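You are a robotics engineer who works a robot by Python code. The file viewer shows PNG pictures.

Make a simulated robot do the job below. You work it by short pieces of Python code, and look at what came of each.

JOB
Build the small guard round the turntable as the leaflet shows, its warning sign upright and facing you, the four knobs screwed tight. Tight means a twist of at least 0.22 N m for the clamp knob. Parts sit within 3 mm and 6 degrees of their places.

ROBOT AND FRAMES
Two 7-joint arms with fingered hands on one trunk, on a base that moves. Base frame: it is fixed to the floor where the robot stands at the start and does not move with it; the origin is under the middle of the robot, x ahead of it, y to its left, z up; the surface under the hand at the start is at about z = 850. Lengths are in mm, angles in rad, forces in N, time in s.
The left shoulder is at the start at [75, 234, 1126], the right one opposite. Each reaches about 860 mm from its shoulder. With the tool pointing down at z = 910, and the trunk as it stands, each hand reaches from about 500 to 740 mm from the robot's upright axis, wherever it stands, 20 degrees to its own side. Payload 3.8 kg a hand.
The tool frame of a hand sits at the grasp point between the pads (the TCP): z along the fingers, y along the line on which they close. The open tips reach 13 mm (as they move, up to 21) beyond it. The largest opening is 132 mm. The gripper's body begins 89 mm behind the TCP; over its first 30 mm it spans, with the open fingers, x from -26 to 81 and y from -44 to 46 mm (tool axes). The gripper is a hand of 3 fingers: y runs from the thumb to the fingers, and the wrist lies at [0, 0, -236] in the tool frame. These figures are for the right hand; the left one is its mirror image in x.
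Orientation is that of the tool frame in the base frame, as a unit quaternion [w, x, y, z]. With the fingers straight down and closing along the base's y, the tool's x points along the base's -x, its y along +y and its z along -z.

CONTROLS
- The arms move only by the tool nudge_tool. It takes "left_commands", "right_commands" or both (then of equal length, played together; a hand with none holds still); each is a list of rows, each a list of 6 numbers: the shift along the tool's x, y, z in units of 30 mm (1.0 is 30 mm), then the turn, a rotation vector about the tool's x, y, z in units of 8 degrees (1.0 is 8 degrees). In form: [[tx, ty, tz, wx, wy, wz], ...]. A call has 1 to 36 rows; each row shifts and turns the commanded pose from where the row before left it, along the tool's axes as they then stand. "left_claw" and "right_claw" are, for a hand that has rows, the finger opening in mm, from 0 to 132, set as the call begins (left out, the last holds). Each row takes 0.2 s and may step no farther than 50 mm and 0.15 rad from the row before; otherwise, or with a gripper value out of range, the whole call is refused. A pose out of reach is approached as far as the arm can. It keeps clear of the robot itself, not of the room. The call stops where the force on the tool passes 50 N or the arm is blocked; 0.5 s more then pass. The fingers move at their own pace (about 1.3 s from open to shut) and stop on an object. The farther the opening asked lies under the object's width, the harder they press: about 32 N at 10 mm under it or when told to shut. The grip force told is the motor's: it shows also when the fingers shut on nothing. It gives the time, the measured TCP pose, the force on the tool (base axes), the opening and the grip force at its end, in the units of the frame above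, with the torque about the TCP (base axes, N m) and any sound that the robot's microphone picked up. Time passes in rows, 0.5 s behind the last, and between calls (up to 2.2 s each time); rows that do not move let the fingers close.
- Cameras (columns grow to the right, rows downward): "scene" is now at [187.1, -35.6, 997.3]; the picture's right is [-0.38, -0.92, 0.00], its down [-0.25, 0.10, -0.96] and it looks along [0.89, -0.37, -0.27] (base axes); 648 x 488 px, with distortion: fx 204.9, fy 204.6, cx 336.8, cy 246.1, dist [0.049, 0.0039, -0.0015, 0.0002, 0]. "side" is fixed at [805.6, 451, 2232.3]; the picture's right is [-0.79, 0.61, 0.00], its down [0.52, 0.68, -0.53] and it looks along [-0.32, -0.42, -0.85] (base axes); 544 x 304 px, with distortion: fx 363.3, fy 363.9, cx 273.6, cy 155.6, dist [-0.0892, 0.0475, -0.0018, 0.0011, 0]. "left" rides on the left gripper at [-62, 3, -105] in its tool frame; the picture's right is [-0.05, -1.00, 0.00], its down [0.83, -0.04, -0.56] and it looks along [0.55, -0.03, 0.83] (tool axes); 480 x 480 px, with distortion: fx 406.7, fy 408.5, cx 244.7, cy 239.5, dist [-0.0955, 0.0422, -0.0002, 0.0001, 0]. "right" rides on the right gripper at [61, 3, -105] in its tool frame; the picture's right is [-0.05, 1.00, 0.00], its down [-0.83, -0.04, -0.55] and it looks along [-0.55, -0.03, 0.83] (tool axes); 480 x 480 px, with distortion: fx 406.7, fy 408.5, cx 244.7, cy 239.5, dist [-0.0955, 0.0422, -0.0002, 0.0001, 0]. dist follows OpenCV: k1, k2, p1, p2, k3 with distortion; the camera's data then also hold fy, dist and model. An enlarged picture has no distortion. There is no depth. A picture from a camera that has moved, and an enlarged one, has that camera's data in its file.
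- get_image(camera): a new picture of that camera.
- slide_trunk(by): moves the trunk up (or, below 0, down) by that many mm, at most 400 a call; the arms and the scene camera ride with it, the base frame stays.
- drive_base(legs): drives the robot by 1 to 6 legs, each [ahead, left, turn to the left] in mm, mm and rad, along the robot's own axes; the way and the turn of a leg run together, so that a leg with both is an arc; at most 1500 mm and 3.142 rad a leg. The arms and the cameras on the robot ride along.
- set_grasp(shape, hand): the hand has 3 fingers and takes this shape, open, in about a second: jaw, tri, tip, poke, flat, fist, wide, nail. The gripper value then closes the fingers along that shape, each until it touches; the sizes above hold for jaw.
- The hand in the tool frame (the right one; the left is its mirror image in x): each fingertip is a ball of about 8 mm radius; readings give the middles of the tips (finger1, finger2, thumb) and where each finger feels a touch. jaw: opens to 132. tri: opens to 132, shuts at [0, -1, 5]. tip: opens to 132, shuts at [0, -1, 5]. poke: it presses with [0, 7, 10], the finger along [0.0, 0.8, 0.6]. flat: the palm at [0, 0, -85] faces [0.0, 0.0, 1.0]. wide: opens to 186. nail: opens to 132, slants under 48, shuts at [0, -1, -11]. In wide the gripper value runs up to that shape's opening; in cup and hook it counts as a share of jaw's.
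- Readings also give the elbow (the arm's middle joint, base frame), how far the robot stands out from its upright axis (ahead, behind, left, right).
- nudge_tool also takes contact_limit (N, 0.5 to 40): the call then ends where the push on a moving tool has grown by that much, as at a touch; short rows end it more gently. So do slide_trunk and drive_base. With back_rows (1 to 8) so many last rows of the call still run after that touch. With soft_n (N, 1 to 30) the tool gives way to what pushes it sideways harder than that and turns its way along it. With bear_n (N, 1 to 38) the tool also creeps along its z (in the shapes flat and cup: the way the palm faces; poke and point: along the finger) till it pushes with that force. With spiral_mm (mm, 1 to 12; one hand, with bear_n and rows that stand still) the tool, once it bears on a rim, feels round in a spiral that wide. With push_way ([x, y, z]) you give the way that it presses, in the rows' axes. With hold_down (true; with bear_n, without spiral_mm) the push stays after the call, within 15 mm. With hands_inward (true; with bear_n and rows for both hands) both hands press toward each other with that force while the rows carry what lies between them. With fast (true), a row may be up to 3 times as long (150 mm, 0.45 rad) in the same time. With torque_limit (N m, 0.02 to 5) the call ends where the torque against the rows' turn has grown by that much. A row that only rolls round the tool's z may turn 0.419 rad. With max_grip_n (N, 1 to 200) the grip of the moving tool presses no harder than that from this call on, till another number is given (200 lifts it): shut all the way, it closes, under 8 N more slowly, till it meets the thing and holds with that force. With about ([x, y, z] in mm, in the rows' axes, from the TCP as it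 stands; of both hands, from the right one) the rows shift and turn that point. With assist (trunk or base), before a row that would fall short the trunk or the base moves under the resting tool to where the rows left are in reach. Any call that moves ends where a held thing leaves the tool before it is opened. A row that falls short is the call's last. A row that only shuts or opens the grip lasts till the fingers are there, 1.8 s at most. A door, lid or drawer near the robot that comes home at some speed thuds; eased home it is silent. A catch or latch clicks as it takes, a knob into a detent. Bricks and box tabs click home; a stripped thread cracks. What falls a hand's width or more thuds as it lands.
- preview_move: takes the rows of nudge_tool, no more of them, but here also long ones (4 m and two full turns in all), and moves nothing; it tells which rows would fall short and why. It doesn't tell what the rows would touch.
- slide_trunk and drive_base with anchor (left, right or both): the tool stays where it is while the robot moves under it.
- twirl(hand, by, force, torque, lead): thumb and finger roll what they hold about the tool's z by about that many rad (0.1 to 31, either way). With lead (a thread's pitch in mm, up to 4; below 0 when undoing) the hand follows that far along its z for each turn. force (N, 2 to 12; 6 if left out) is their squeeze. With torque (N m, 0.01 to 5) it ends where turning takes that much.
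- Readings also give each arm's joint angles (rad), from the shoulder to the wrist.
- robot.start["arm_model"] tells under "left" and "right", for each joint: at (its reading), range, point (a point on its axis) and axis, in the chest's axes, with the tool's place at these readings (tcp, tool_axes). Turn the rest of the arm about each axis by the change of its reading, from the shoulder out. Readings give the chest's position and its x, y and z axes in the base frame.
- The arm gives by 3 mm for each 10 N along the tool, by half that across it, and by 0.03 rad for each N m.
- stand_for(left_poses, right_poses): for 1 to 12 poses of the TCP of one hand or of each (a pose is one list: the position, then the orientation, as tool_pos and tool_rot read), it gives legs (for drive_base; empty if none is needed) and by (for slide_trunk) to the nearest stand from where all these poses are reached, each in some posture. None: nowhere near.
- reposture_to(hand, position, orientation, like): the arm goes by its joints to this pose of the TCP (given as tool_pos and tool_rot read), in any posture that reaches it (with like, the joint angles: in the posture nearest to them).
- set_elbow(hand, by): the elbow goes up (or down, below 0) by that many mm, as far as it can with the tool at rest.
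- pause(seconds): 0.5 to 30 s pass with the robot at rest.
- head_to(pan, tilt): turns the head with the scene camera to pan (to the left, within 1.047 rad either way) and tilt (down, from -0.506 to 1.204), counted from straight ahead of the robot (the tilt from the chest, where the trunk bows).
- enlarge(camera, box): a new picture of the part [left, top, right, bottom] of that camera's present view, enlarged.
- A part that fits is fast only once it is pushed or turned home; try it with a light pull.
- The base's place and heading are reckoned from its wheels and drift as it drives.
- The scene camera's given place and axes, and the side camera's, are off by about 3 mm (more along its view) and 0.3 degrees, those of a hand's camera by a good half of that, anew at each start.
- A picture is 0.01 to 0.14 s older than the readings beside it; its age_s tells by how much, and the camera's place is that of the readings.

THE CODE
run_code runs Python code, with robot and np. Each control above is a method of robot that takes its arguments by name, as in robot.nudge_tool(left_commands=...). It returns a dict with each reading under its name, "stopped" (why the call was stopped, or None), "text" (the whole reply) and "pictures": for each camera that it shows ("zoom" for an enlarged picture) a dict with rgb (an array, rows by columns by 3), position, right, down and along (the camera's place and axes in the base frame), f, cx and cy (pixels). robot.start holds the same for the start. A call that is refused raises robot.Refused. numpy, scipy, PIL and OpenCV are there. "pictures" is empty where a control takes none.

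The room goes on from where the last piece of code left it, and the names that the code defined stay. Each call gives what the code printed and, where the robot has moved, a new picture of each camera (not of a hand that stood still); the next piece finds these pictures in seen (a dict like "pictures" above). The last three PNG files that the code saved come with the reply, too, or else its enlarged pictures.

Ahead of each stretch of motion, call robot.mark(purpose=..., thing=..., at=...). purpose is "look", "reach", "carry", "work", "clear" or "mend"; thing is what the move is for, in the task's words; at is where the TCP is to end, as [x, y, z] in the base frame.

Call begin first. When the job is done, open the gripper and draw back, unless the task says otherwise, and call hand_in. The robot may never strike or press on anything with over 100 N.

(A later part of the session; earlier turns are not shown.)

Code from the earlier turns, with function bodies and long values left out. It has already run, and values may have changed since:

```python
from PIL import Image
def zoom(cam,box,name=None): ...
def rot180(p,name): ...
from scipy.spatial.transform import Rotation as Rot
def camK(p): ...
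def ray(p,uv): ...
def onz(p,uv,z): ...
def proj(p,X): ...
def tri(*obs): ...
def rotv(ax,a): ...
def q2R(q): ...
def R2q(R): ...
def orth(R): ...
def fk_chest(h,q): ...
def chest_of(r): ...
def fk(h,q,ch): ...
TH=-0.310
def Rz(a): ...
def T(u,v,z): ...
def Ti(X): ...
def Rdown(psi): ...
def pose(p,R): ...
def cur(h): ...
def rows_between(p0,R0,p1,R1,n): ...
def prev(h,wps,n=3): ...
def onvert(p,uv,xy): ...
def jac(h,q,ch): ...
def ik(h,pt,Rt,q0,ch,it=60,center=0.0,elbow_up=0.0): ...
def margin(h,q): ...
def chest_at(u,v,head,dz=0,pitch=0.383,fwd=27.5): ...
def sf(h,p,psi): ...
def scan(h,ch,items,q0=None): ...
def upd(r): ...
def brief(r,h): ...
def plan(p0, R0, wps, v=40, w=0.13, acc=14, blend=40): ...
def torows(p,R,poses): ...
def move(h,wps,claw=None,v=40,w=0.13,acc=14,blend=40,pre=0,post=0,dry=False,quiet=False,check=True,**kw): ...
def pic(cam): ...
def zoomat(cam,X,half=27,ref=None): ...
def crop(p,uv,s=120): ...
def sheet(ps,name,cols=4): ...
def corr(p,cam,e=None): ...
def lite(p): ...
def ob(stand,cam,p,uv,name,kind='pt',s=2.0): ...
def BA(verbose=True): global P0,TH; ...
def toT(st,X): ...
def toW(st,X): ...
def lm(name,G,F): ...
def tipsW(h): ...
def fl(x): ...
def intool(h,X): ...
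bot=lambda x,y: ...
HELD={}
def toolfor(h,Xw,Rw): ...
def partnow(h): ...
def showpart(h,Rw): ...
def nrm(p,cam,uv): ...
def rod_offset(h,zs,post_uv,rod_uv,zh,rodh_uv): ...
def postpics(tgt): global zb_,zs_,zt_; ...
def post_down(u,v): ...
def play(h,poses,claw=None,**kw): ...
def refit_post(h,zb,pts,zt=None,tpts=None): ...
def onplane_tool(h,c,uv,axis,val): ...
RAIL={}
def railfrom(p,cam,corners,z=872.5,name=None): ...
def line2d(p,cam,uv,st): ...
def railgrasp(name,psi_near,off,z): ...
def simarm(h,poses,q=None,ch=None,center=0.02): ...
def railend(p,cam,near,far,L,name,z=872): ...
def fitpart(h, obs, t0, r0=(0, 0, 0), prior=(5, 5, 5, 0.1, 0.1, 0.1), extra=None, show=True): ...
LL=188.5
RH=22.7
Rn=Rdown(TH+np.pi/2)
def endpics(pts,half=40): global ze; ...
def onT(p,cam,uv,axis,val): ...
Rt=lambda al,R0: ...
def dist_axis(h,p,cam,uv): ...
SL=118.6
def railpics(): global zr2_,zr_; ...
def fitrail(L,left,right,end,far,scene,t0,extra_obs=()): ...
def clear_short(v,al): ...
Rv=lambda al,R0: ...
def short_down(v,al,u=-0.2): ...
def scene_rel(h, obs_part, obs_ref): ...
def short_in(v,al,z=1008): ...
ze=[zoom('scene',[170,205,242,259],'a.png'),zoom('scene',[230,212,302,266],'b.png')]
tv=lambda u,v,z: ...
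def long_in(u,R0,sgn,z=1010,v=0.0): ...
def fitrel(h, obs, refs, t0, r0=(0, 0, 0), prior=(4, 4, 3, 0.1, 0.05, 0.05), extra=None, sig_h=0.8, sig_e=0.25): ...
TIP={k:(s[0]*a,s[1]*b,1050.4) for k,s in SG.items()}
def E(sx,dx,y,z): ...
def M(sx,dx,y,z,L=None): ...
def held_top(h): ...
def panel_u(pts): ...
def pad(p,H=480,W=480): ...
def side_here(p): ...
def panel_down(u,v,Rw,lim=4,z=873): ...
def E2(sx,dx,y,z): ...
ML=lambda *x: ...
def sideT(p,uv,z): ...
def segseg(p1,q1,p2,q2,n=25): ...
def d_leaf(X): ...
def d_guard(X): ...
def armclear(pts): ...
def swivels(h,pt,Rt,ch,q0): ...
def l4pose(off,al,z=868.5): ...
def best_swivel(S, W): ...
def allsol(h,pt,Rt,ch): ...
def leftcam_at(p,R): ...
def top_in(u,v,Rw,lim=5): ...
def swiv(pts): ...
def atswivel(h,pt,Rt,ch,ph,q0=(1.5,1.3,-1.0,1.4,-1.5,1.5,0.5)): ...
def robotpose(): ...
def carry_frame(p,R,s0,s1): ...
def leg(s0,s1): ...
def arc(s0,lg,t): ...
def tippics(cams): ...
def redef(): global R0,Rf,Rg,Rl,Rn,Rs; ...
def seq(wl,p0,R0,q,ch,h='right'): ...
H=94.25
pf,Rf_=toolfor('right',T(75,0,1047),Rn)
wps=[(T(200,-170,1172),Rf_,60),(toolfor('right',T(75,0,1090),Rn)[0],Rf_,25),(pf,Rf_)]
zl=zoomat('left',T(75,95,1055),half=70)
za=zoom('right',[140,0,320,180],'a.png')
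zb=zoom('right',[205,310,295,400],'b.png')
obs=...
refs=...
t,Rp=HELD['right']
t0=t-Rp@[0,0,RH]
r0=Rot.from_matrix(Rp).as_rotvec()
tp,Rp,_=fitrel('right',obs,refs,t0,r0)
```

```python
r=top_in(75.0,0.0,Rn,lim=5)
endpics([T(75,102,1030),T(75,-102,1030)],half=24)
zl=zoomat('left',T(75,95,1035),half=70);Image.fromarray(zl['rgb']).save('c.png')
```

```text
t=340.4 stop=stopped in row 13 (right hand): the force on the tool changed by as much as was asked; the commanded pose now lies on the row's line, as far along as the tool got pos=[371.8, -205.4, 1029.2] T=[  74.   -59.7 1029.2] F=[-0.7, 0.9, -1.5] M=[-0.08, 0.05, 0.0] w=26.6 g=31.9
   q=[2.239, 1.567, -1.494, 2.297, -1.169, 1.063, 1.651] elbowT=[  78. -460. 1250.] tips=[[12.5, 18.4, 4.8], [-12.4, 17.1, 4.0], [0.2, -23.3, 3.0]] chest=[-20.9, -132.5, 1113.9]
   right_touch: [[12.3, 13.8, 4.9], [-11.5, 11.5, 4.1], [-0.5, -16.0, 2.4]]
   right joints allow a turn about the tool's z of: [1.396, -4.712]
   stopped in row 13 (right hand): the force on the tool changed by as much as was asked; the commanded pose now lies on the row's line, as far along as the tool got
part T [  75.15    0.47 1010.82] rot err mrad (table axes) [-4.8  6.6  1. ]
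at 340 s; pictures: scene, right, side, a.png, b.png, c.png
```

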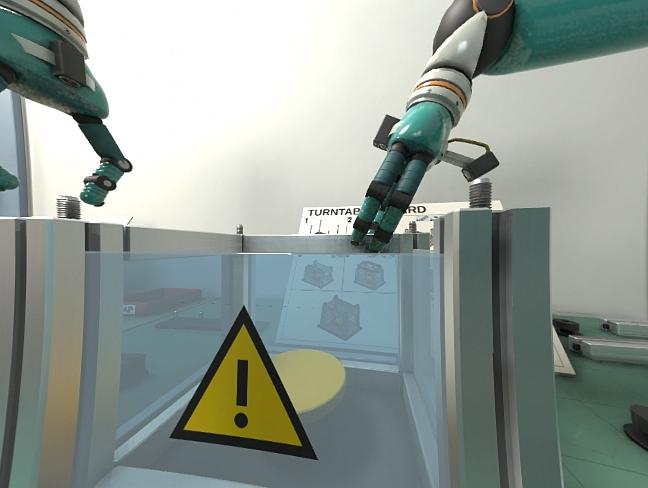

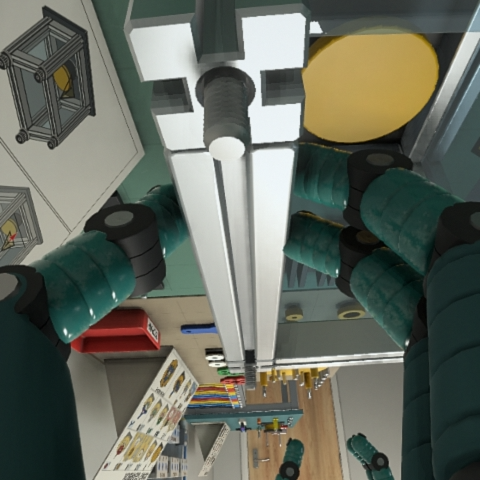

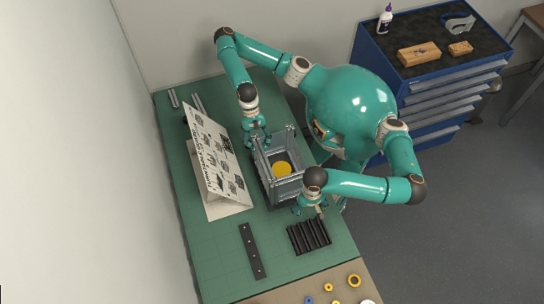

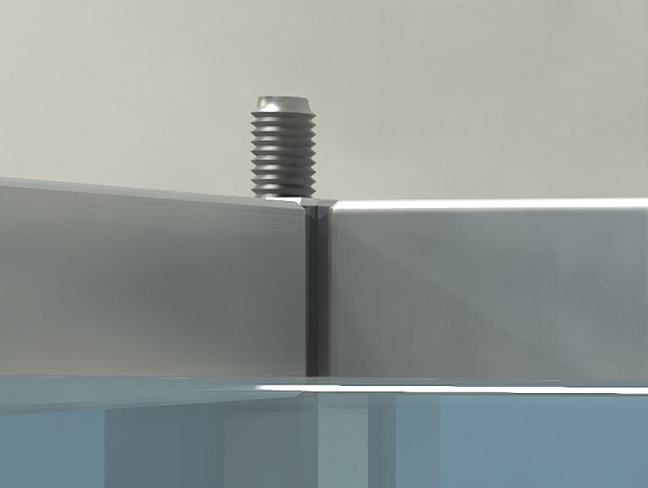

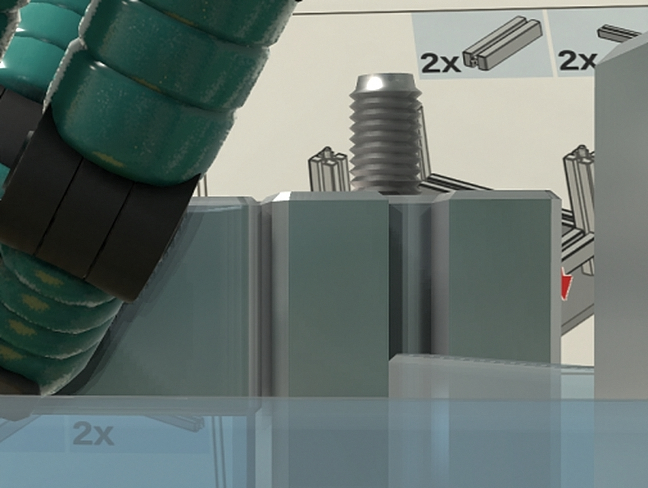

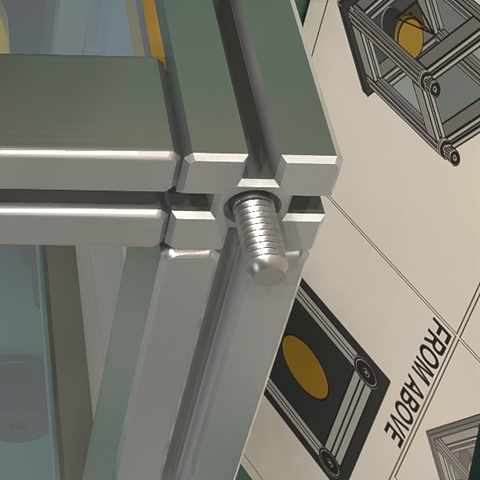

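```python
p,R=cur('right')
RAIL['l1']=(np.array([242.,-475.]),1.661,LL)
pg,Rg1=railgrasp('l1',np.pi/2,0,868.5);print(Ti(pg))
wps=[(p+[0,0,60],R,25),(T(110,-330,1090),Rn,70),(T(235,-470,980),Rg1,40),(pg+[0,0,34],Rg1)]
poses=move('right',wps,v=40,acc=10,pre=2,dry=True)
for (pp,RR),(q,e,pts) in zip(poses,simarm('right',poses)): print(Ti(pp).round(0),round(e,1),armclear(pts),q.round(2))
```

```text
[ 242.  -475.   868.5]
21 rows every row is in reach
[  74.  -60. 1039.] 0.0 {'leaf': 226, 'guard': 155, 'wall': 172} [ 2.25  1.56 -1.47  2.28 -1.15  1.09  1.65]
[  74.  -60. 1059.] 0.0 {'leaf': 232, 'guard': 155, 'wall': 172} [ 2.27  1.56 -1.44  2.25 -1.1   1.14  1.64]
[  75.  -65. 1082.] 0.0 {'leaf': 241, 'guard': 155, 'wall': 171} [ 2.31  1.57 -1.41  2.21 -1.04  1.21  1.62]
[  79.  -98. 1089.] 0.0 {'leaf': 249, 'guard': 155, 'wall': 153} [ 2.32  1.63 -1.39  2.2  -1.    1.31  1.57]
[  84. -136. 1089.] 0.0 {'leaf': 255, 'guard': 155, 'wall': 133} [ 2.32  1.71 -1.38  2.21 -0.98  1.41  1.51]
[  89. -175. 1090.] 0.0 {'leaf': 257, 'guard': 155, 'wall': 115} [ 2.32  1.78 -1.37  2.21 -0.96  1.52  1.45]
[  95. -214. 1090.] 0.0 {'leaf': 256, 'guard': 155, 'wall': 98} [ 2.31  1.85 -1.36  2.2  -0.96  1.62  1.38]
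[ 100. -253. 1090.] 0.0 {'leaf': 255, 'guard': 155, 'wall': 84} [ 2.3   1.92 -1.35  2.19 -0.98  1.72  1.31]
[ 107. -291. 1088.] 0.0 {'leaf': 250, 'guard': 155, 'wall': 71} [ 2.28  1.99 -1.35  2.17 -1.01  1.8   1.23]
[ 118. -325. 1081.] 0.0 {'leaf': 238, 'guard': 155, 'wall': 61} [ 2.24  2.05 -1.36  2.14 -1.06  1.84  1.12]
[ 135. -355. 1068.] 0.0 {'leaf': 219, 'guard': 154, 'wall': 53} [ 2.19  2.1  -1.38  2.1  -1.13  1.84  0.99]
[ 156. -381. 1050.] 0.0 {'leaf': 196, 'guard': 154, 'wall': 48} [ 2.14  2.13 -1.43  2.04 -1.19  1.79  0.85]
[ 178. -406. 1030.] 0.0 {'leaf': 176, 'guard': 153, 'wall': 46} [ 2.08  2.15 -1.48  1.97 -1.24  1.73  0.71]
[ 201. -432. 1010.] 0.0 {'leaf': 161, 'guard': 153, 'wall': 46} [ 2.04  2.15 -1.53  1.87 -1.28  1.66  0.58]
[ 222. -456.  989.] 0.0 {'leaf': 151, 'guard': 153, 'wall': 49} [ 1.99  2.13 -1.58  1.78 -1.3   1.59  0.46]
[ 235. -470.  960.] 0.0 {'leaf': 141, 'guard': 153, 'wall': 51} [ 1.94  2.11 -1.64  1.73 -1.3   1.49  0.39]
[ 239. -473.  932.] 0.0 {'leaf': 131, 'guard': 152, 'wall': 53} [ 1.9   2.09 -1.7   1.72 -1.3   1.4   0.38]
[ 241. -474.  912.] 0.0 {'leaf': 127, 'guard': 152, 'wall': 55} [ 1.86  2.08 -1.73  1.72 -1.3   1.34  0.37]
[ 242. -475.  902.] 0.0 {'leaf': 125, 'guard': 152, 'wall': 56} [ 1.84  2.07 -1.74  1.72 -1.3   1.3   0.37]
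at 340 s; pictures: scene, side
```

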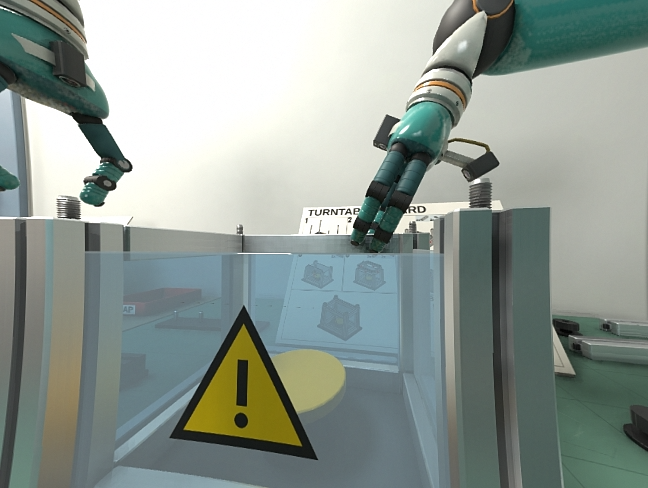

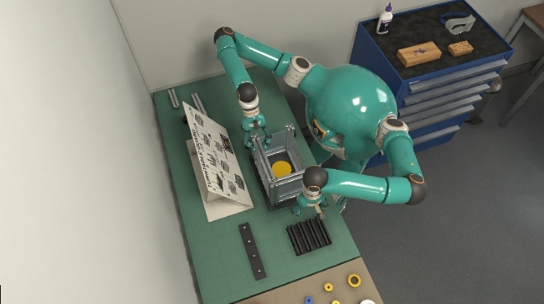

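```python
robot.mark(purpose='reach',thing='long upper rail',at=pg.tolist())
r=move('right',wps,claw=46,v=40,acc=10,pre=2,max_grip_n=25)
print(armclear(simarm('right',[cur('right')])[0][2]))
zr2_=pic('right')
```

```text
t=345.8 stop=None pos=[401.2, -652.8, 899.7] T=[ 241.2 -475.7  899.7] F=[0.7, -0.1, 1.0] M=[-0.02, 0.01, 0.0] w=46.2 g=0.1
   q=[2.026, 2.075, -1.909, 1.712, -1.332, 1.314, 0.372] elbowT=[ -33. -581. 1203.] tips=[[12.0, 31.4, 4.6], [-11.8, 30.9, 4.9], [0.0, -31.7, 4.6]] chest=[-21.7, -132.4, 1116.2]
   right joints allow a turn about the tool's z of: [2.618, -3.316]
{'leaf': 127, 'guard': 154, 'wall': 54}
at 346 s; pictures: scene, right, side
```

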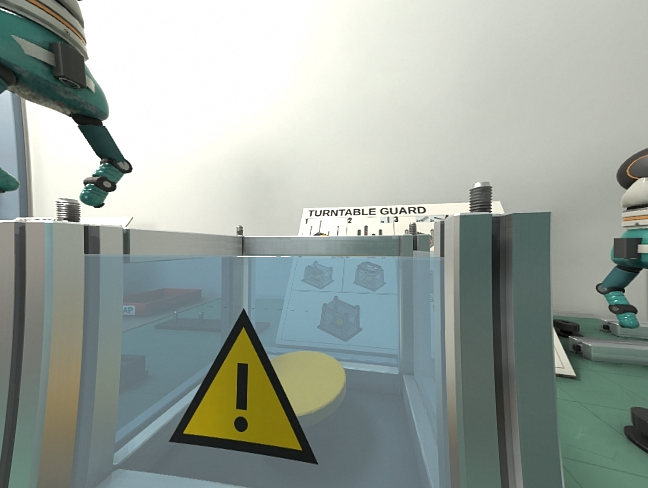

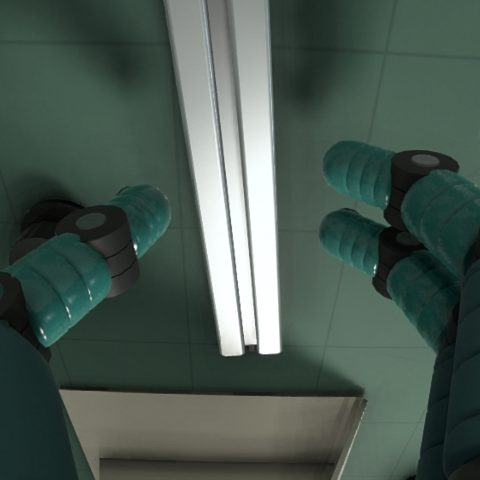

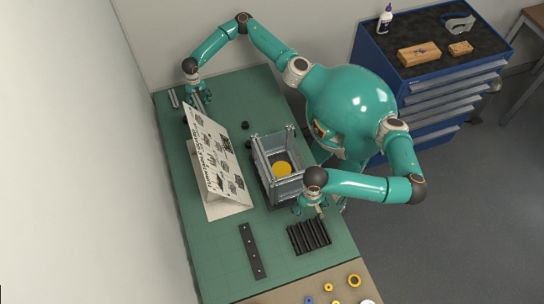

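```python
railend(zr2_,'right',[(220.5,356.5),(282.5,354)],[(164,0),(270,0)],LL-0.6,'l1')
pg,Rg1=railgrasp('l1',np.pi/2,0,868.5);print(Ti(pg))
robot.mark(purpose='reach',thing='long upper rail',at=pg.tolist())
r=move('right',[(pg+[0,0,18],Rg1),(pg,Rg1)],v=5,acc=3,contact_limit=5)
if not r['stopped']:
    r=upd(robot.nudge_tool(right_commands=[[0.]*6]*3,right_claw=0,max_grip_n=25));brief(r,'right')
zr2_=pic('right')
```

```text
l1 [[ 250.8  -378.44]
 [ 220.78 -381.57]] [[ 267.5  -528.59]
 [ 237.27 -529.54]] w 30.18263925285072 (array([ 246.18, -473.38]), 1.6816542176939022, 187.9)
[ 246.18 -473.38  868.5 ]
t=347.9 stop=None pos=[405.9, -652.3, 870.9] T=[ 245.5 -473.8  870.9] F=[-0.1, -0.3, -0.5] M=[-0.04, 0.01, -0.01] w=46.2 g=0.0
   q=[1.972, 2.023, -1.957, 1.695, -1.325, 1.215, 0.346] elbowT=[ -19. -573. 1205.] tips=[[12.0, 31.4, 4.6], [-11.8, 30.9, 4.9], [0.0, -31.7, 4.6]] chest=[-21.9, -132.4, 1116.2]
   right joints allow a turn about the tool's z of: [2.618, -3.316]
t=349.7 stop=None pos=[406.4, -652.3, 870.7] T=[ 246.  -473.6  870.7] F=[-0.5, 0.2, -1.0] M=[0.01, 0.04, 0.04] w=26.3 g=25.1
   q=[1.97, 2.021, -1.957, 1.693, -1.323, 1.215, 0.346] elbowT=[ -16. -572. 1202.] tips=[[10.9, 20.6, 4.9], [-12.6, 21.4, 5.3], [-0.1, -19.9, 3.0]] chest=[-21.8, -132.4, 1116.2]
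   right_touch: [[12.4, 15.8, 5.6], [-11.6, 14.8, 5.4], [0.0, -15.0, 2.8]]
   right joints allow a turn about the tool's z of: [2.618, -3.316]
at 350 s; pictures: scene, right, side
```

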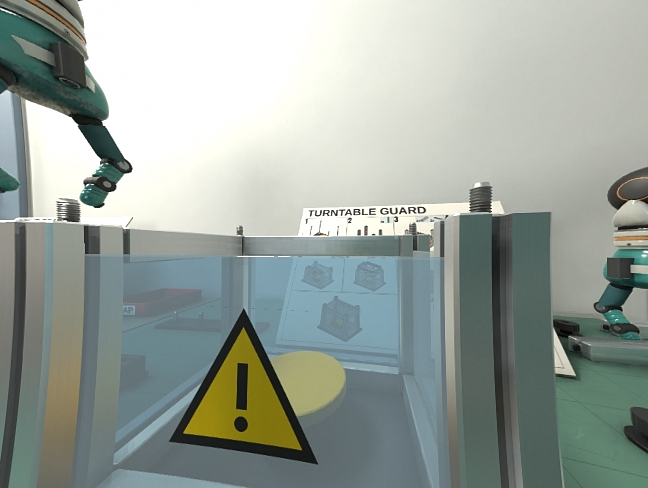

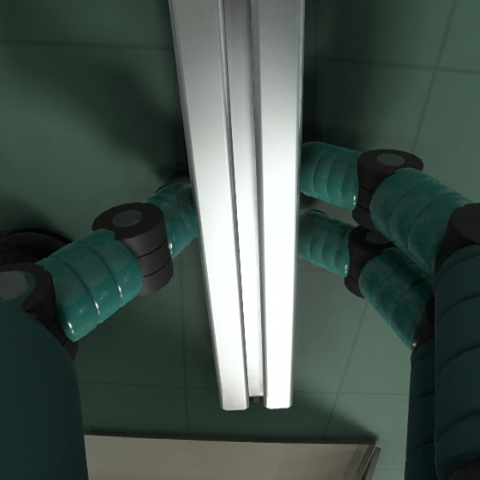

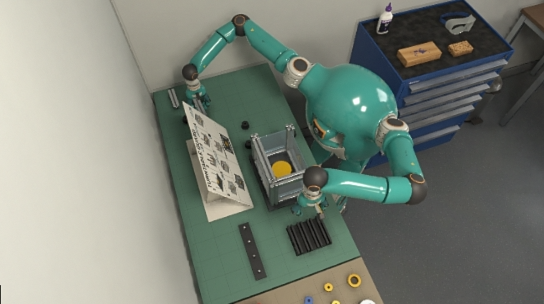

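```python
railend(zr2_,'right',[(220.5,411),(292.5,408)],[(168,0),(305,0)],LL-0.6,'l1')
p,R=cur('right');c,d,L=RAIL['l1'];HELD['right']=(R.T@(T(*c,850)-p),R.T@Rdown(TH+d));print(HELD['right'][0],Rot.from_matrix(HELD['right'][1]).as_rotvec())
pf,Rf_=toolfor('right',T(-75,0,1047),Rn)
wps=[(p+[0,0,70],R,35),(T(60,-330,1098),Rn,70),(T(-75,-60,1098),Rf_,50),(pf+[0,0,30],Rf_,20),(pf,Rf_)]
poses=move('right',wps,v=38,acc=9,dry=True)
t,Rp=HELD['right']
for (pp,RR),(q,e,pts) in zip(poses,simarm('right',poses)):
    X=pp+RR@t;D=(RR@Rp)[:,0];print(Ti(X+100*D).round(0),Ti(X-100*D).round(0),round(e,1),armclear(pts),q.round(2))
```

```text
l1 [[ 250.48 -377.44]
 [ 220.35 -381.45]] [[ 266.71 -526.24]
 [ 236.75 -528.14]] w 30.396276016999327 (array([ 245.73, -472.83]), 1.6807708448146355, 187.9)
[-0.85  0.17 20.7 ] [ 0.   -0.    0.01]
23 rows every row is in reach
[ 257. -572.  859.] [ 235. -373.  859.] 0.0 {'leaf': 117, 'guard': 154, 'wall': 60} [ 1.97  2.03 -1.92  1.7  -1.32  1.24  0.35]
[ 257. -572.  877.] [ 235. -373.  877.] 0.0 {'leaf': 121, 'guard': 154, 'wall': 58} [ 1.97  2.05 -1.87  1.7  -1.32  1.3   0.35]
[ 255. -571.  902.] [ 233. -372.  902.] 0.0 {'leaf': 126, 'guard': 154, 'wall': 55} [ 1.99  2.07 -1.81  1.7  -1.32  1.38  0.35]
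[ 242. -562.  930.] [ 222. -363.  930.] 0.0 {'leaf': 132, 'guard': 154, 'wall': 51} [ 2.01  2.1  -1.73  1.75 -1.32  1.47  0.41]
[ 217. -544.  952.] [ 200. -344.  952.] 0.0 {'leaf': 142, 'guard': 154, 'wall': 45} [ 2.03  2.15 -1.66  1.86 -1.32  1.55  0.51]
[ 191. -524.  973.] [ 176. -325.  973.] 0.0 {'leaf': 157, 'guard': 155, 'wall': 41} [ 2.05  2.18 -1.58  1.97 -1.29  1.61  0.61]
[ 164. -505.  994.] [ 153. -306.  994.] 0.0 {'leaf': 178, 'guard': 155, 'wall': 39} [ 2.07  2.2  -1.51  2.06 -1.25  1.68  0.72]
[ 138. -486. 1014.] [ 130. -287. 1015.] 0.0 {'leaf': 203, 'guard': 155, 'wall': 38} [ 2.09  2.21 -1.42  2.14 -1.19  1.74  0.84]
[ 112. -467. 1035.] [ 107. -267. 1036.] 0.0 {'leaf': 231, 'guard': 155, 'wall': 40} [ 2.11  2.19 -1.33  2.2  -1.11  1.8   0.96]
[  86. -447. 1054.] [  84. -247. 1055.] 0.0 {'leaf': 259, 'guard': 155, 'wall': 44} [ 2.14  2.16 -1.24  2.25 -1.03  1.85  1.1 ]
[  63. -422. 1068.] [  63. -222. 1068.] 0.0 {'leaf': 283, 'guard': 155, 'wall': 52} [ 2.16  2.1  -1.17  2.3  -0.94  1.87  1.25]
[  43. -394. 1075.] [  44. -194. 1075.] 0.0 {'leaf': 303, 'guard': 155, 'wall': 67} [ 2.18  2.01 -1.1   2.34 -0.87  1.86  1.41]
[  25. -361. 1077.] [  27. -161. 1077.] 0.0 {'leaf': 309, 'guard': 156, 'wall': 89} [ 2.19  1.89 -1.06  2.37 -0.82  1.83  1.58]
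[   9. -328. 1077.] [  10. -128. 1077.] 0.0 {'leaf': 296, 'guard': 156, 'wall': 121} [ 2.22  1.75 -1.04  2.39 -0.8   1.8   1.74]
[  -8. -294. 1077.] [  -7.  -94. 1077.] 0.0 {'leaf': 272, 'guard': 156, 'wall': 159} [ 2.25  1.6  -1.04  2.39 -0.79  1.76  1.89]
[ -25. -260. 1077.] [ -24.  -60. 1077.] 0.0 {'leaf': 245, 'guard': 157, 'wall': 201} [ 2.29  1.45 -1.06  2.37 -0.8   1.71  2.02]
[ -42. -227. 1077.] [ -41.  -27. 1077.] 0.0 {'leaf': 229, 'guard': 157, 'wall': 246} [ 2.33  1.3  -1.08  2.34 -0.82  1.67  2.12]
[ -58. -193. 1077.] [ -58.    7. 1077.] 0.0 {'leaf': 227, 'guard': 157, 'wall': 290} [ 2.37  1.17 -1.12  2.29 -0.85  1.64  2.2 ]
[ -72. -158. 1077.] [ -72.   42. 1077.] 0.0 {'leaf': 233, 'guard': 156, 'wall': 314} [ 2.4   1.04 -1.16  2.22 -0.88  1.61  2.25]
[ -75. -124. 1077.] [ -75.   76. 1077.] 0.0 {'leaf': 238, 'guard': 153, 'wall': 318} [ 2.42  0.93 -1.19  2.12 -0.92  1.6   2.25]
[ -75. -102. 1071.] [ -75.   98. 1071.] 0.0 {'leaf': 239, 'guard': 151, 'wall': 320} [ 2.42  0.87 -1.22  2.07 -0.95  1.59  2.24]
[ -75. -100. 1056.] [ -75.  100. 1056.] 0.0 {'leaf': 234, 'guard': 150, 'wall': 318} [ 2.41  0.86 -1.25  2.09 -0.98  1.56  2.25]
[ -75. -100. 1047.] [ -75.  100. 1047.] 0.0 {'leaf': 231, 'guard': 149, 'wall': 316} [ 2.4   0.86 -1.26  2.11 -0.99  1.54  2.26]
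at 350 s; pictures: scene, side
```

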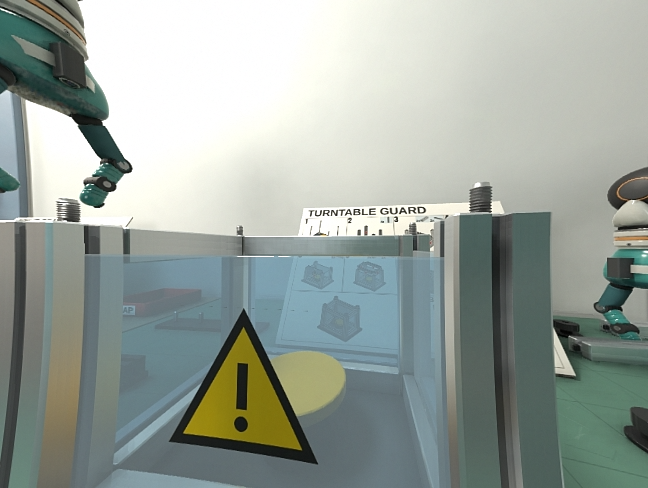

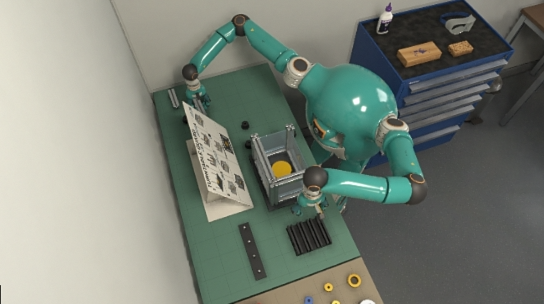

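```python
robot.mark(purpose='carry',thing='long upper rail',at=toolfor('right',T(-75,0,1011.6),Rn)[0].tolist())
r=move('right',wps,v=36,acc=8)
showpart('right',Rn)
endpics([T(-75,100,1055),T(-75,-100,1055)],half=40)
zl=zoomat('left',T(-75,95,1055),half=70);Image.fromarray(zl['rgb']).save('c.png')
```

```text
t=355.2 stop=None pos=[250.5, -99.6, 1066.5] T=[ -74.2    3.1 1066.5] F=[0.0, -1.0, -2.3] M=[-0.01, 0.01, 0.02] w=26.2 g=24.8
   q=[2.513, 0.878, -1.403, 2.1, -0.942, 1.443, 2.192] elbowT=[  81. -247. 1327.] tips=[[10.9, 20.6, 4.9], [-12.6, 21.4, 5.3], [-0.1, -19.9, 3.0]] chest=[-21.6, -132.3, 1115.7]
   right_touch: [[12.0, 14.6, 5.6], [-11.1, 15.0, 5.4], [-1.0, -14.9, 3.0]]
   right joints allow a turn about the tool's z of: [1.047, -5.411]
part T [ -74.38    3.82 1045.8 ] rot err mrad (table axes) [-2.4 -3.3  0.4]
at 355 s; pictures: scene, right, side, a.png, b.png, c.png
```

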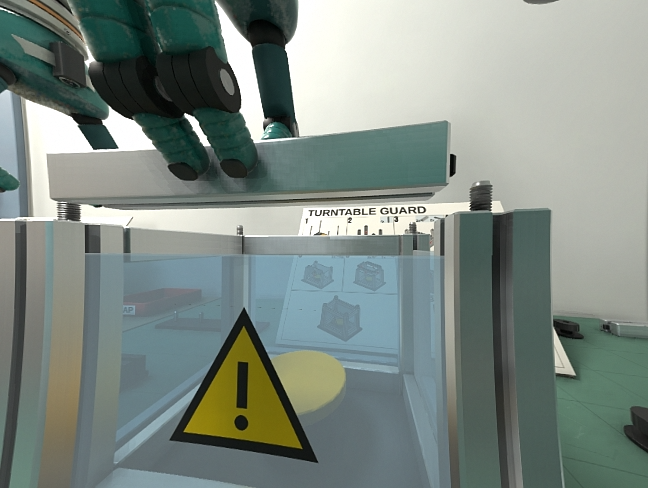

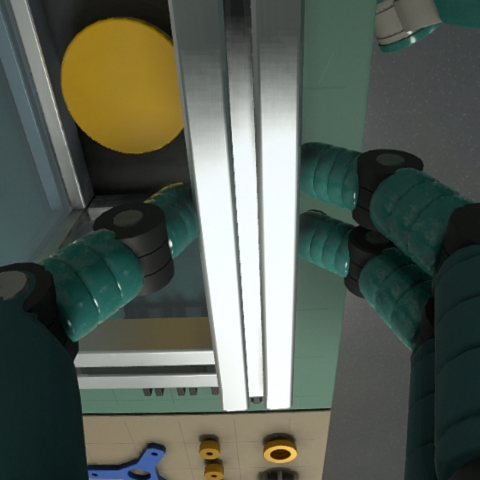

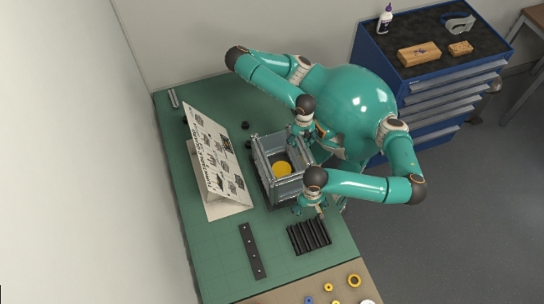

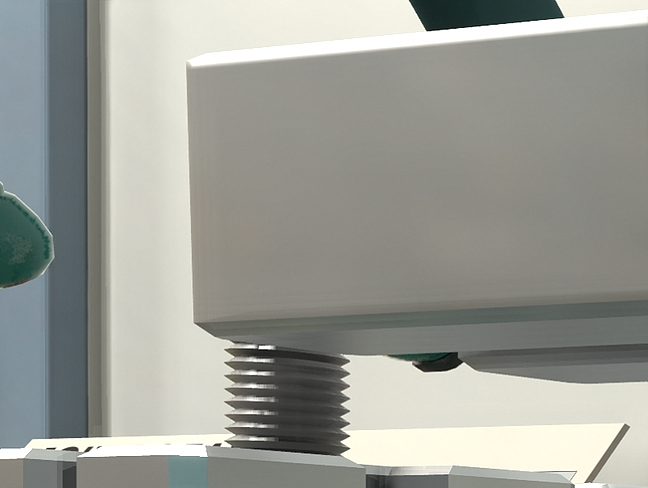

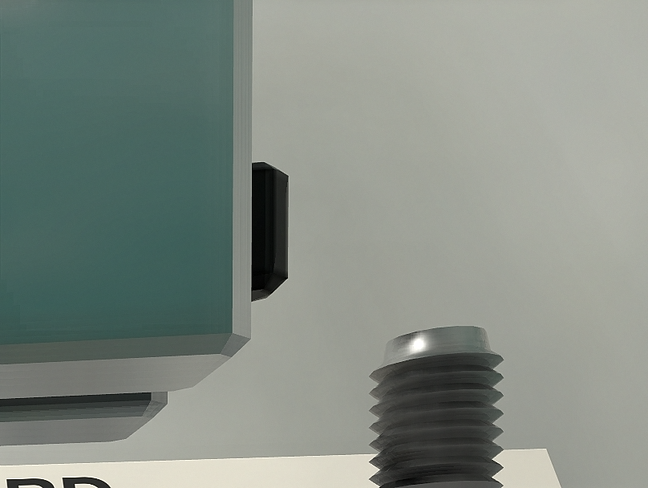

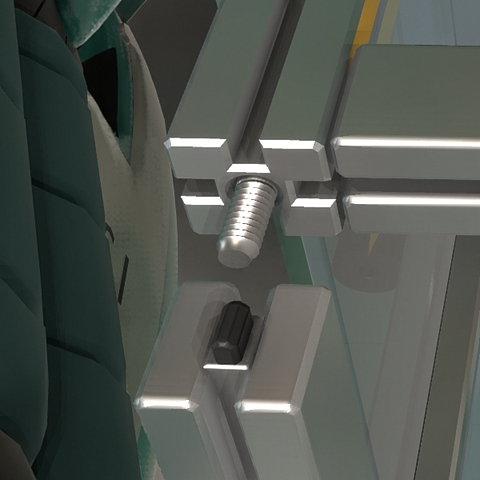

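```python
zr2_=pic('right')
obs=[('right',zr2_,(221,412),(-H,-15,0)),('right',zr2_,(291.5,409),(-H,15,0)),('right',zr2_,(169,0),(0,-15,1.5),0),('right',zr2_,(305,0),(0,15,1.5),0),
('left',zl,(134,404),(-H,15,0)),('left',zl,(300,411),(-H,-15,0)),('left',zl,(180,282),(-H,15,RH)),('left',zl,(333,286),(-H,-15,RH)),
('scene',ze[0],(186,55),(-H,15,0)),('scene',ze[0],(196,335),(-H,15,RH)),('scene',ze[1],(252,352),(H,15,RH)),('scene',ze[1],(168,432),(H,-15,RH))]
refs=[('left',zl,(234,258),TIP['A']),('scene',ze[0],(287,400),TIP['A'],2),('scene',ze[1],(436,335),TIP['D'])]
t,Rp=HELD['right'];t0=t-Rp@[0,0,RH];r0=Rot.from_matrix(Rp).as_rotvec()
tp,Rp,_=fitrel('right',obs,refs,t0,r0)
HELD['right']=(tp+Rp@[0,0,RH],Rp);showpart('right',Rn)
print('post A corners',[onT(zl,'left',uv,2,1036.5).round(1) for uv in [(181,235),(339,238),(164,140),(327,143)]],'tip',onT(zl,'left',(234,258),2,1050.5).round(1))
```

```text
t [ 3.08  1.13 -2.65] rot(mrad) [27.09 -3.12 10.21] extra [] res [[-0.3, 0.1], [0.1, -0.1], [0.1], [0.1], [-0.2, -0.4], [0.1, -0.2], [-0.2, -0.1], [0.2, 0.7], [-0.1, 0.4], [0.1, -0.4], [1.7, -0.4], [-1.8, 0.5], ('ref', [0.0, -0.0]), ('ref', [0.0]), ('ref', [0.1, -0.0])] {'left': array([ 0.1, -0.4,  0.3]), 'right': array([ 0.5, -1.1, -0.5]), 'scene': array([ 0. ,  0.2, -0.2])}
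part T [ -74.7    -0.04 1046.47] rot err mrad (table axes) [ -0.7 -29.2  -2.9]
post A corners [array([ -92. ,   95.7, 1036.5]), array([ -60.8,   95.8, 1036.5]), array([ -89.4,  125.8, 1036.5]), array([ -59.3,  126. , 1036.5])] tip [ -74.8  111.  1050.5]
at 355 s; pictures: none, as the robot has not moved
```

```python
obs=obs[:8]+[('scene',ze[0],(186,62),(-H,13.5,1.5)),('scene',ze[0],(194,323),(-H,13.5,RH-1.5)),('scene',ze[1],(252,337),(H,13.5,RH-1.5)),('scene',ze[1],(233,333),(H-1.5,15,RH-1.5)),('scene',ze[1],(168,404),(H,-13.5,RH-1.5))]
tp,Rp,_=fitrel('right',obs,refs,t0,r0)
HELD['right']=(tp+Rp@[0,0,RH],Rp);showpart('right',Rn)
```

```text
t [ 2.61  1.73 -2.62] rot(mrad) [34.58 -6.59 10.03] extra [] res [[-0.3, 0.2], [0.1, -0.2], [0.2], [-0.0], [-0.4, -0.5], [-0.1, -0.0], [-0.2, -0.2], [0.2, 0.7], [-0.1, 1.2], [0.3, -1.1], [0.8, -0.4], [0.9, -0.5], [-1.8, 1.0], ('ref', [0.6, -0.0]), ('ref', [-0.6]), ('ref', [0.2, -0.2])] {'left': array([-0.4, -0.2,  0.5]), 'right': array([-0.1, -0.6, -0.2]), 'scene': array([ 0.6,  0.1, -0.2])}
part T [ -75.13    0.5  1046.45] rot err mrad (table axes) [  2.8 -36.6  -2.7]
at 355 s; pictures: none, as the robot has not moved
```

```python
tp,Rp,_=fitrel('right',obs[:-1],refs,t0,r0)
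HELD['right']=(tp+Rp@[0,0,RH],Rp);showpart('right',Rn)
X,Rq=partnow('right');e=Rz(-TH)@Rot.from_matrix(Rq@Rn.T).as_rotvec()
assert np.abs(Ti(X)[:2]-[-75,0]).max()<2.5 and abs(e[2])<0.015
r=top_in(-75.2,0.0,Rn,lim=5)
endpics([T(-75,100,1035),T(-75,-100,1035)],half=40)
zl=zoomat('left',T(-75,95,1035),half=70);Image.fromarray(zl['rgb']).save('c.png')
```

```text
t [ 2.11  1.21 -2.51] rot(mrad) [22.86 -9.19  8.28] extra [] res [[-0.2, 0.1], [0.2, -0.1], [0.1], [-0.2], [-0.3, -0.3], [0.1, -0.2], [-0.4, -0.1], [0.1, 0.5], [0.1, 1.2], [0.0, -1.2], [-0.0, 0.0], [0.1, -0.0], ('ref', [0.6, 0.1]), ('ref', [-0.5]), ('ref', [0.1, -0.1])] {'left': array([-0.3, -0. ,  0.5]), 'right': array([ 0.3, -0.2, -0.1]), 'scene': array([ 0.6,  0. , -0.1])}
part T [ -74.88    1.06 1046.33] rot err mrad (table axes) [  5.3 -24.9  -0.9]
t=358.2 stop=stopped in row 12 (right hand): the force on the tool changed by as much as was asked; the commanded pose now lies on the row's line, as far along as the tool got pos=[250.2, -102.1, 1032.5] T=[ -73.8    0.6 1032.5] F=[-0.6, 0.6, -0.4] M=[0.03, -0.02, 0.02] w=26.4 g=25.3
   q=[2.452, 0.874, -1.436, 2.154, -1.007, 1.379, 2.217] elbowT=[  93. -247. 1308.] tips=[[12.1, 20.3, 4.1], [-12.0, 19.9, 5.1], [-0.1, -19.9, 3.0]] chest=[-21.7, -132.4, 1115.7]
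   right_touch: [[11.9, 13.9, 3.5], [-11.3, 15.4, 5.2], [0.0, -15.5, 3.2]]
   right joints allow a turn about the tool's z of: [1.047, -5.411]
   stopped in row 12 (right hand): the force on the tool changed by as much as was asked; the commanded pose now lies on the row's line, as far along as the tool got
part T [ -74.84   -1.48 1012.35] rot err mrad (table axes) [ 1.6 -2.6 -2.6]
at 358 s; pictures: scene, right, side, a.png, b.png, c.png
```

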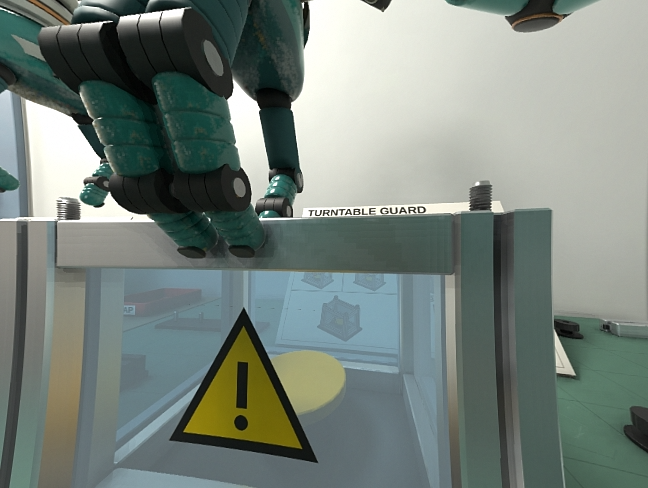

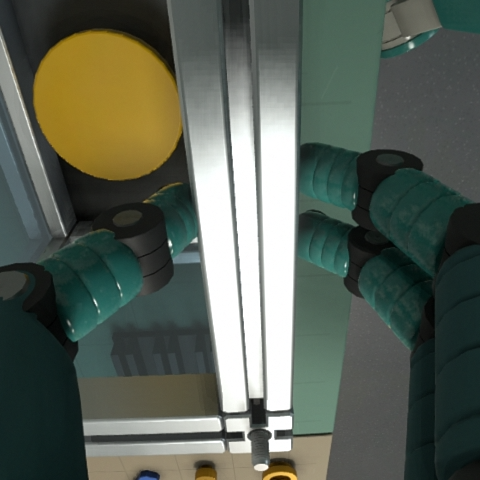

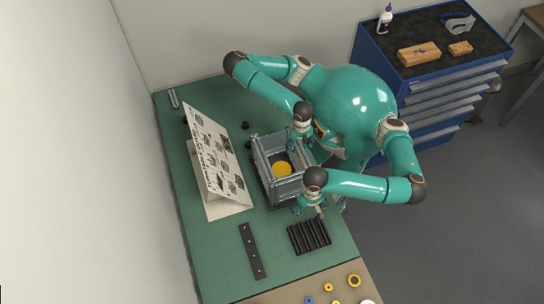

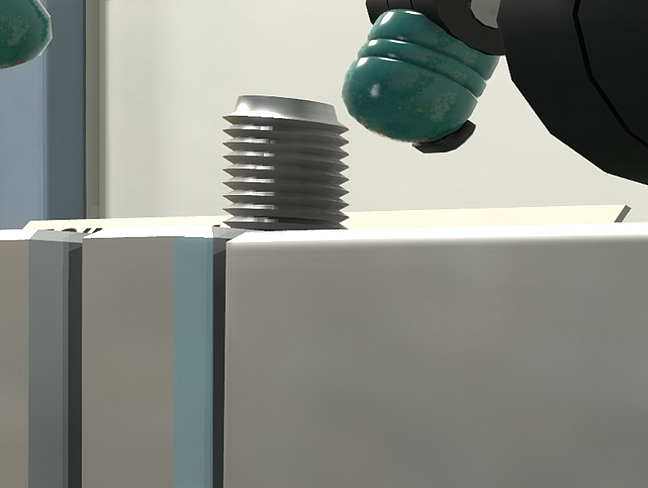

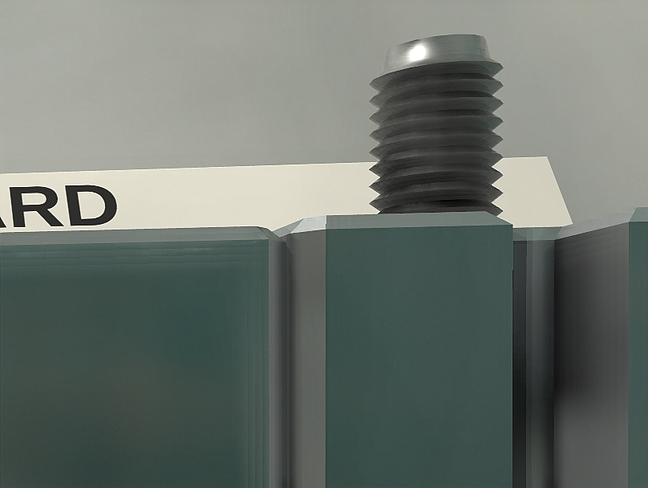

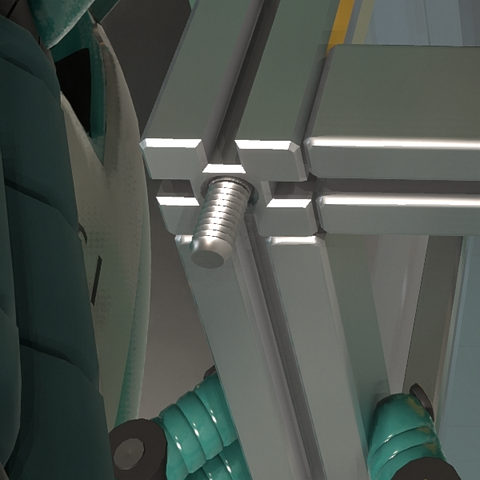

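```python
p,R=cur('right')
RAIL['s1']=(np.array([354.,-574.]),1.61,SL)
pg,Rg1=railgrasp('s1',np.pi/2,3,868.5);print(Ti(pg))
wps=[(p+[0,0,58],R,25),(T(100,-330,1088),Rn,70),(T(335,-555,975),Rg1,45),(pg+[0,0,34],Rg1)]
poses=move('right',wps,v=42,acc=10,pre=2,dry=True)
for (pp,RR),(q,e,pts) in zip(poses,simarm('right',poses)): print(Ti(pp).round(0),round(e,1),armclear(pts),q.round(2))
S=simarm('right',poses+plan(*poses[-1],[(pg,Rg1)],10));print(S[-1][0].round(2),S[-1][1])
```

```text
[ 353.88 -571.    868.5 ]
26 rows every row is in reach
[ -74.    1. 1042.] 0.0 {'leaf': 245, 'guard': 152, 'wall': 324} [ 2.46  0.88 -1.42  2.14 -0.99  1.4   2.21]
[ -74.    1. 1062.] 0.0 {'leaf': 253, 'guard': 153, 'wall': 328} [ 2.49  0.89 -1.4   2.1  -0.95  1.44  2.19]
[ -71.   -5. 1085.] 0.0 {'leaf': 259, 'guard': 155, 'wall': 331} [ 2.51  0.91 -1.37  2.08 -0.9   1.49  2.16]
[ -55.  -35. 1090.] 0.0 {'leaf': 253, 'guard': 157, 'wall': 326} [ 2.5   1.02 -1.35  2.14 -0.88  1.52  2.12]
[ -36.  -71. 1090.] 0.0 {'leaf': 244, 'guard': 158, 'wall': 292} [ 2.47  1.16 -1.34  2.21 -0.88  1.56  2.07]
[ -17. -107. 1090.] 0.0 {'leaf': 244, 'guard': 158, 'wall': 248} [ 2.44  1.3  -1.32  2.27 -0.87  1.6   1.99]
[   2. -144. 1089.] 0.0 {'leaf': 255, 'guard': 158, 'wall': 204} [ 2.41  1.45 -1.31  2.3  -0.87  1.65  1.9 ]
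[  21. -180. 1089.] 0.0 {'leaf': 272, 'guard': 157, 'wall': 164} [ 2.38  1.59 -1.3   2.32 -0.88  1.7   1.78]
[  40. -216. 1089.] 0.0 {'leaf': 282, 'guard': 157, 'wall': 128} [ 2.35  1.73 -1.29  2.32 -0.9   1.75  1.65]
[  59. -253. 1089.] 0.0 {'leaf': 285, 'guard': 156, 'wall': 98} [ 2.31  1.85 -1.29  2.3  -0.93  1.8   1.5 ]
[  79. -289. 1088.] 0.0 {'leaf': 271, 'guard': 156, 'wall': 76} [ 2.27  1.96 -1.29  2.26 -0.97  1.84  1.35]
[ 101. -322. 1083.] 0.0 {'leaf': 252, 'guard': 156, 'wall': 61} [ 2.23  2.04 -1.31  2.2  -1.04  1.86  1.19]
[ 125. -352. 1075.] 0.0 {'leaf': 230, 'guard': 155, 'wall': 52} [ 2.18  2.1  -1.34  2.12 -1.1   1.85  1.03]
[ 152. -380. 1063.] 0.0 {'leaf': 208, 'guard': 155, 'wall': 49} [ 2.13  2.13 -1.38  2.03 -1.17  1.82  0.88]
[ 180. -407. 1049.] 0.0 {'leaf': 189, 'guard': 154, 'wall': 49} [ 2.08  2.13 -1.42  1.93 -1.23  1.78  0.74]
[ 209. -434. 1036.] 0.0 {'leaf': 175, 'guard': 154, 'wall': 51} [ 2.03  2.11 -1.47  1.81 -1.27  1.73  0.61]
[ 237. -461. 1022.] 0.0 {'leaf': 170, 'guard': 154, 'wall': 55} [ 1.99  2.08 -1.51  1.67 -1.29  1.69  0.48]
[ 265. -488. 1009.] 0.0 {'leaf': 172, 'guard': 154, 'wall': 63} [ 1.95  2.03 -1.54  1.51 -1.3   1.64  0.35]
[ 293. -514.  995.] 0.0 {'leaf': 181, 'guard': 154, 'wall': 74} [ 1.92  1.97 -1.58  1.33 -1.29  1.6   0.22]
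[ 320. -540.  981.] 0.0 {'leaf': 196, 'guard': 154, 'wall': 89} [ 1.87  1.88 -1.62  1.12 -1.26  1.57  0.07]
[ 338. -558.  956.] 0.0 {'leaf': 205, 'guard': 153, 'wall': 85} [ 1.81  1.8  -1.66  0.96 -1.2   1.51 -0.04]
[ 347. -565.  930.] 0.0 {'leaf': 204, 'guard': 153, 'wall': 76} [ 1.74  1.75 -1.69  0.89 -1.14  1.45 -0.09]
[ 351. -569.  912.] 0.0 {'leaf': 201, 'guard': 153, 'wall': 72} [ 1.68  1.72 -1.7   0.84 -1.09  1.41 -0.12]
[ 354. -571.  902.] 0.0 {'leaf': 199, 'guard': 153, 'wall': 69} [ 1.65  1.7  -1.69  0.81 -1.07  1.39 -0.14]
[ 1.55  1.67 -1.68  0.82 -1.03  1.32 -0.15] 1.7053025658242404e-13
at 358 s; pictures: scene, side
```

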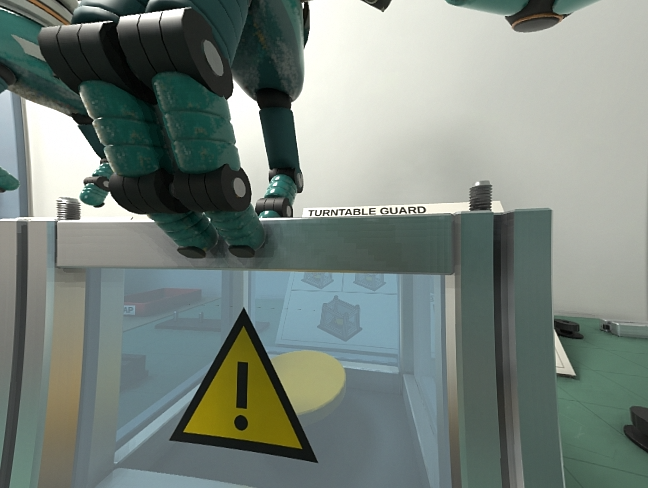

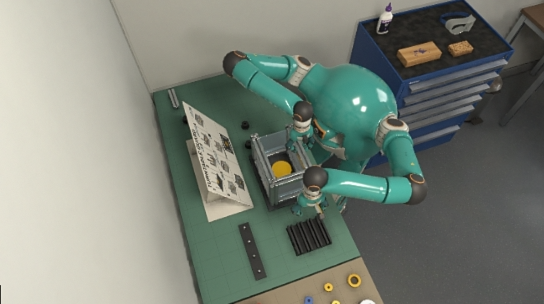

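```python
robot.mark(purpose='reach',thing='short upper rail',at=pg.tolist())
r=move('right',wps,claw=46,v=42,acc=10,pre=2)
zr2_=pic('right')
```

```text
t=364.6 stop=None pos=[476.9, -777.9, 900.0] T=[ 352.1 -571.   900. ] F=[-1.1, -0.7, 0.5] M=[0.0, -0.02, -0.03] w=46.4 g=0.1
   q=[1.747, 1.693, -1.852, 0.813, -1.018, 1.367, -0.157] elbowT=[  65. -511. 1180.] tips=[[12.8, 31.6, 5.1], [-11.9, 31.3, 4.7], [-0.6, -31.2, 4.4]] chest=[-21.8, -132.4, 1116.1]
   right joints allow a turn about the tool's z of: [3.142, -2.793]
at 365 s; pictures: scene, right, side
```

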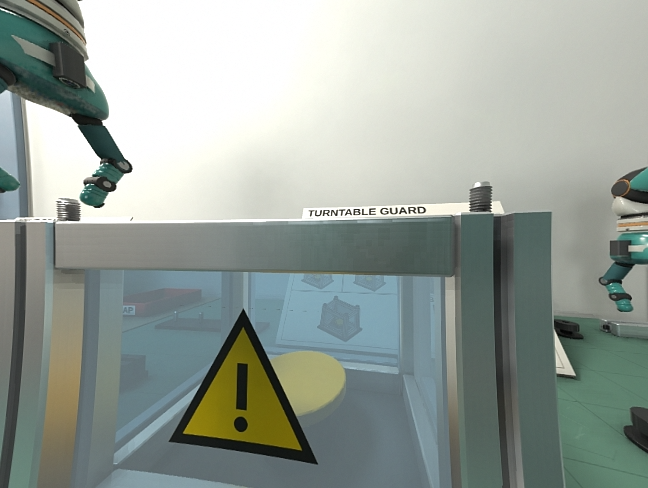

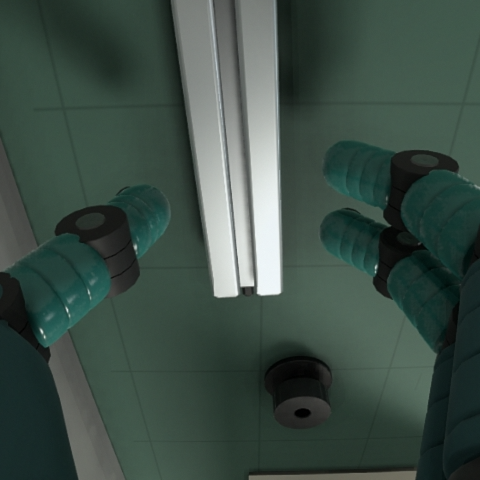

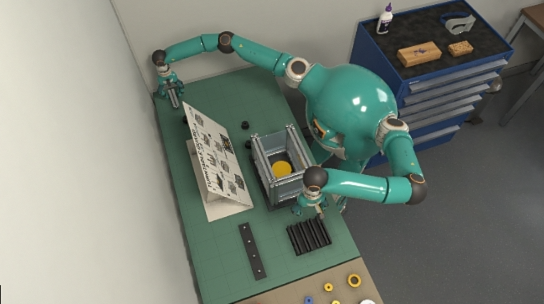

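```python
zk2=zoom('right',[245,340,345,440],'a.png')
railend(zr2_,'right',[(213,297.5),(283,294.5)],[(171,0),(277,0)],SL-0.6,'s1')
pg,Rg1=railgrasp('s1',np.pi/2,0,868.0);print(Ti(pg))
robot.mark(purpose='reach',thing='short upper rail',at=pg.tolist())
r=move('right',[(pg+[0,0,18],Rg1),(pg,Rg1)],v=5,acc=3,contact_limit=5)
if not r['stopped']:
    r=upd(robot.nudge_tool(right_commands=[[0.]*6]*3,right_claw=0,max_grip_n=25));brief(r,'right')
zr2_=pic('right');zk2b=zoom('right',[260,380,360,480],'b.png')
```

```text
s1 [[ 365.72 -515.38]
 [ 335.99 -516.71]] [[ 372.14 -625.99]
 [ 342.12 -625.6 ]] w 29.768717465160073 (array([ 354.22, -574.95]), 1.6279169347394364, 118.0)
[ 354.22 -574.95  868.  ]
t=366.6 stop=None pos=[478.5, -781.5, 867.2] T=[ 354.8 -573.9  867.2] F=[0.8, 0.5, -0.1] M=[-0.01, 0.0, 0.0] w=46.4 g=0.1
   q=[1.649, 1.651, -1.85, 0.778, -0.948, 1.299, -0.201] elbowT=[  73. -508. 1168.] tips=[[12.8, 31.6, 5.1], [-11.9, 31.3, 4.7], [-0.6, -31.2, 4.4]] chest=[-21.8, -132.3, 1116.1]
   right joints allow a turn about the tool's z of: [3.316, -2.793]
t=368.5 stop=None pos=[478.5, -781.8, 867.1] T=[ 354.9 -574.2  867.1] F=[-0.9, -0.2, 0.5] M=[0.0, 0.0, -0.02] w=26.3 g=24.4
   q=[1.649, 1.651, -1.85, 0.778, -0.948, 1.299, -0.201] elbowT=[  73. -508. 1168.] tips=[[11.9, 19.9, 5.8], [-12.1, 19.7, 5.1], [0.0, -21.1, 3.1]] chest=[-21.8, -132.4, 1116.1]
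   right_touch: [[11.7, 14.8, 5.5], [-10.9, 13.8, 5.6], [-0.4, -15.6, 4.2]]
   right joints allow a turn about the tool's z of: [3.316, -2.793]
at 369 s; pictures: scene, right, side, a.png, b.png
```

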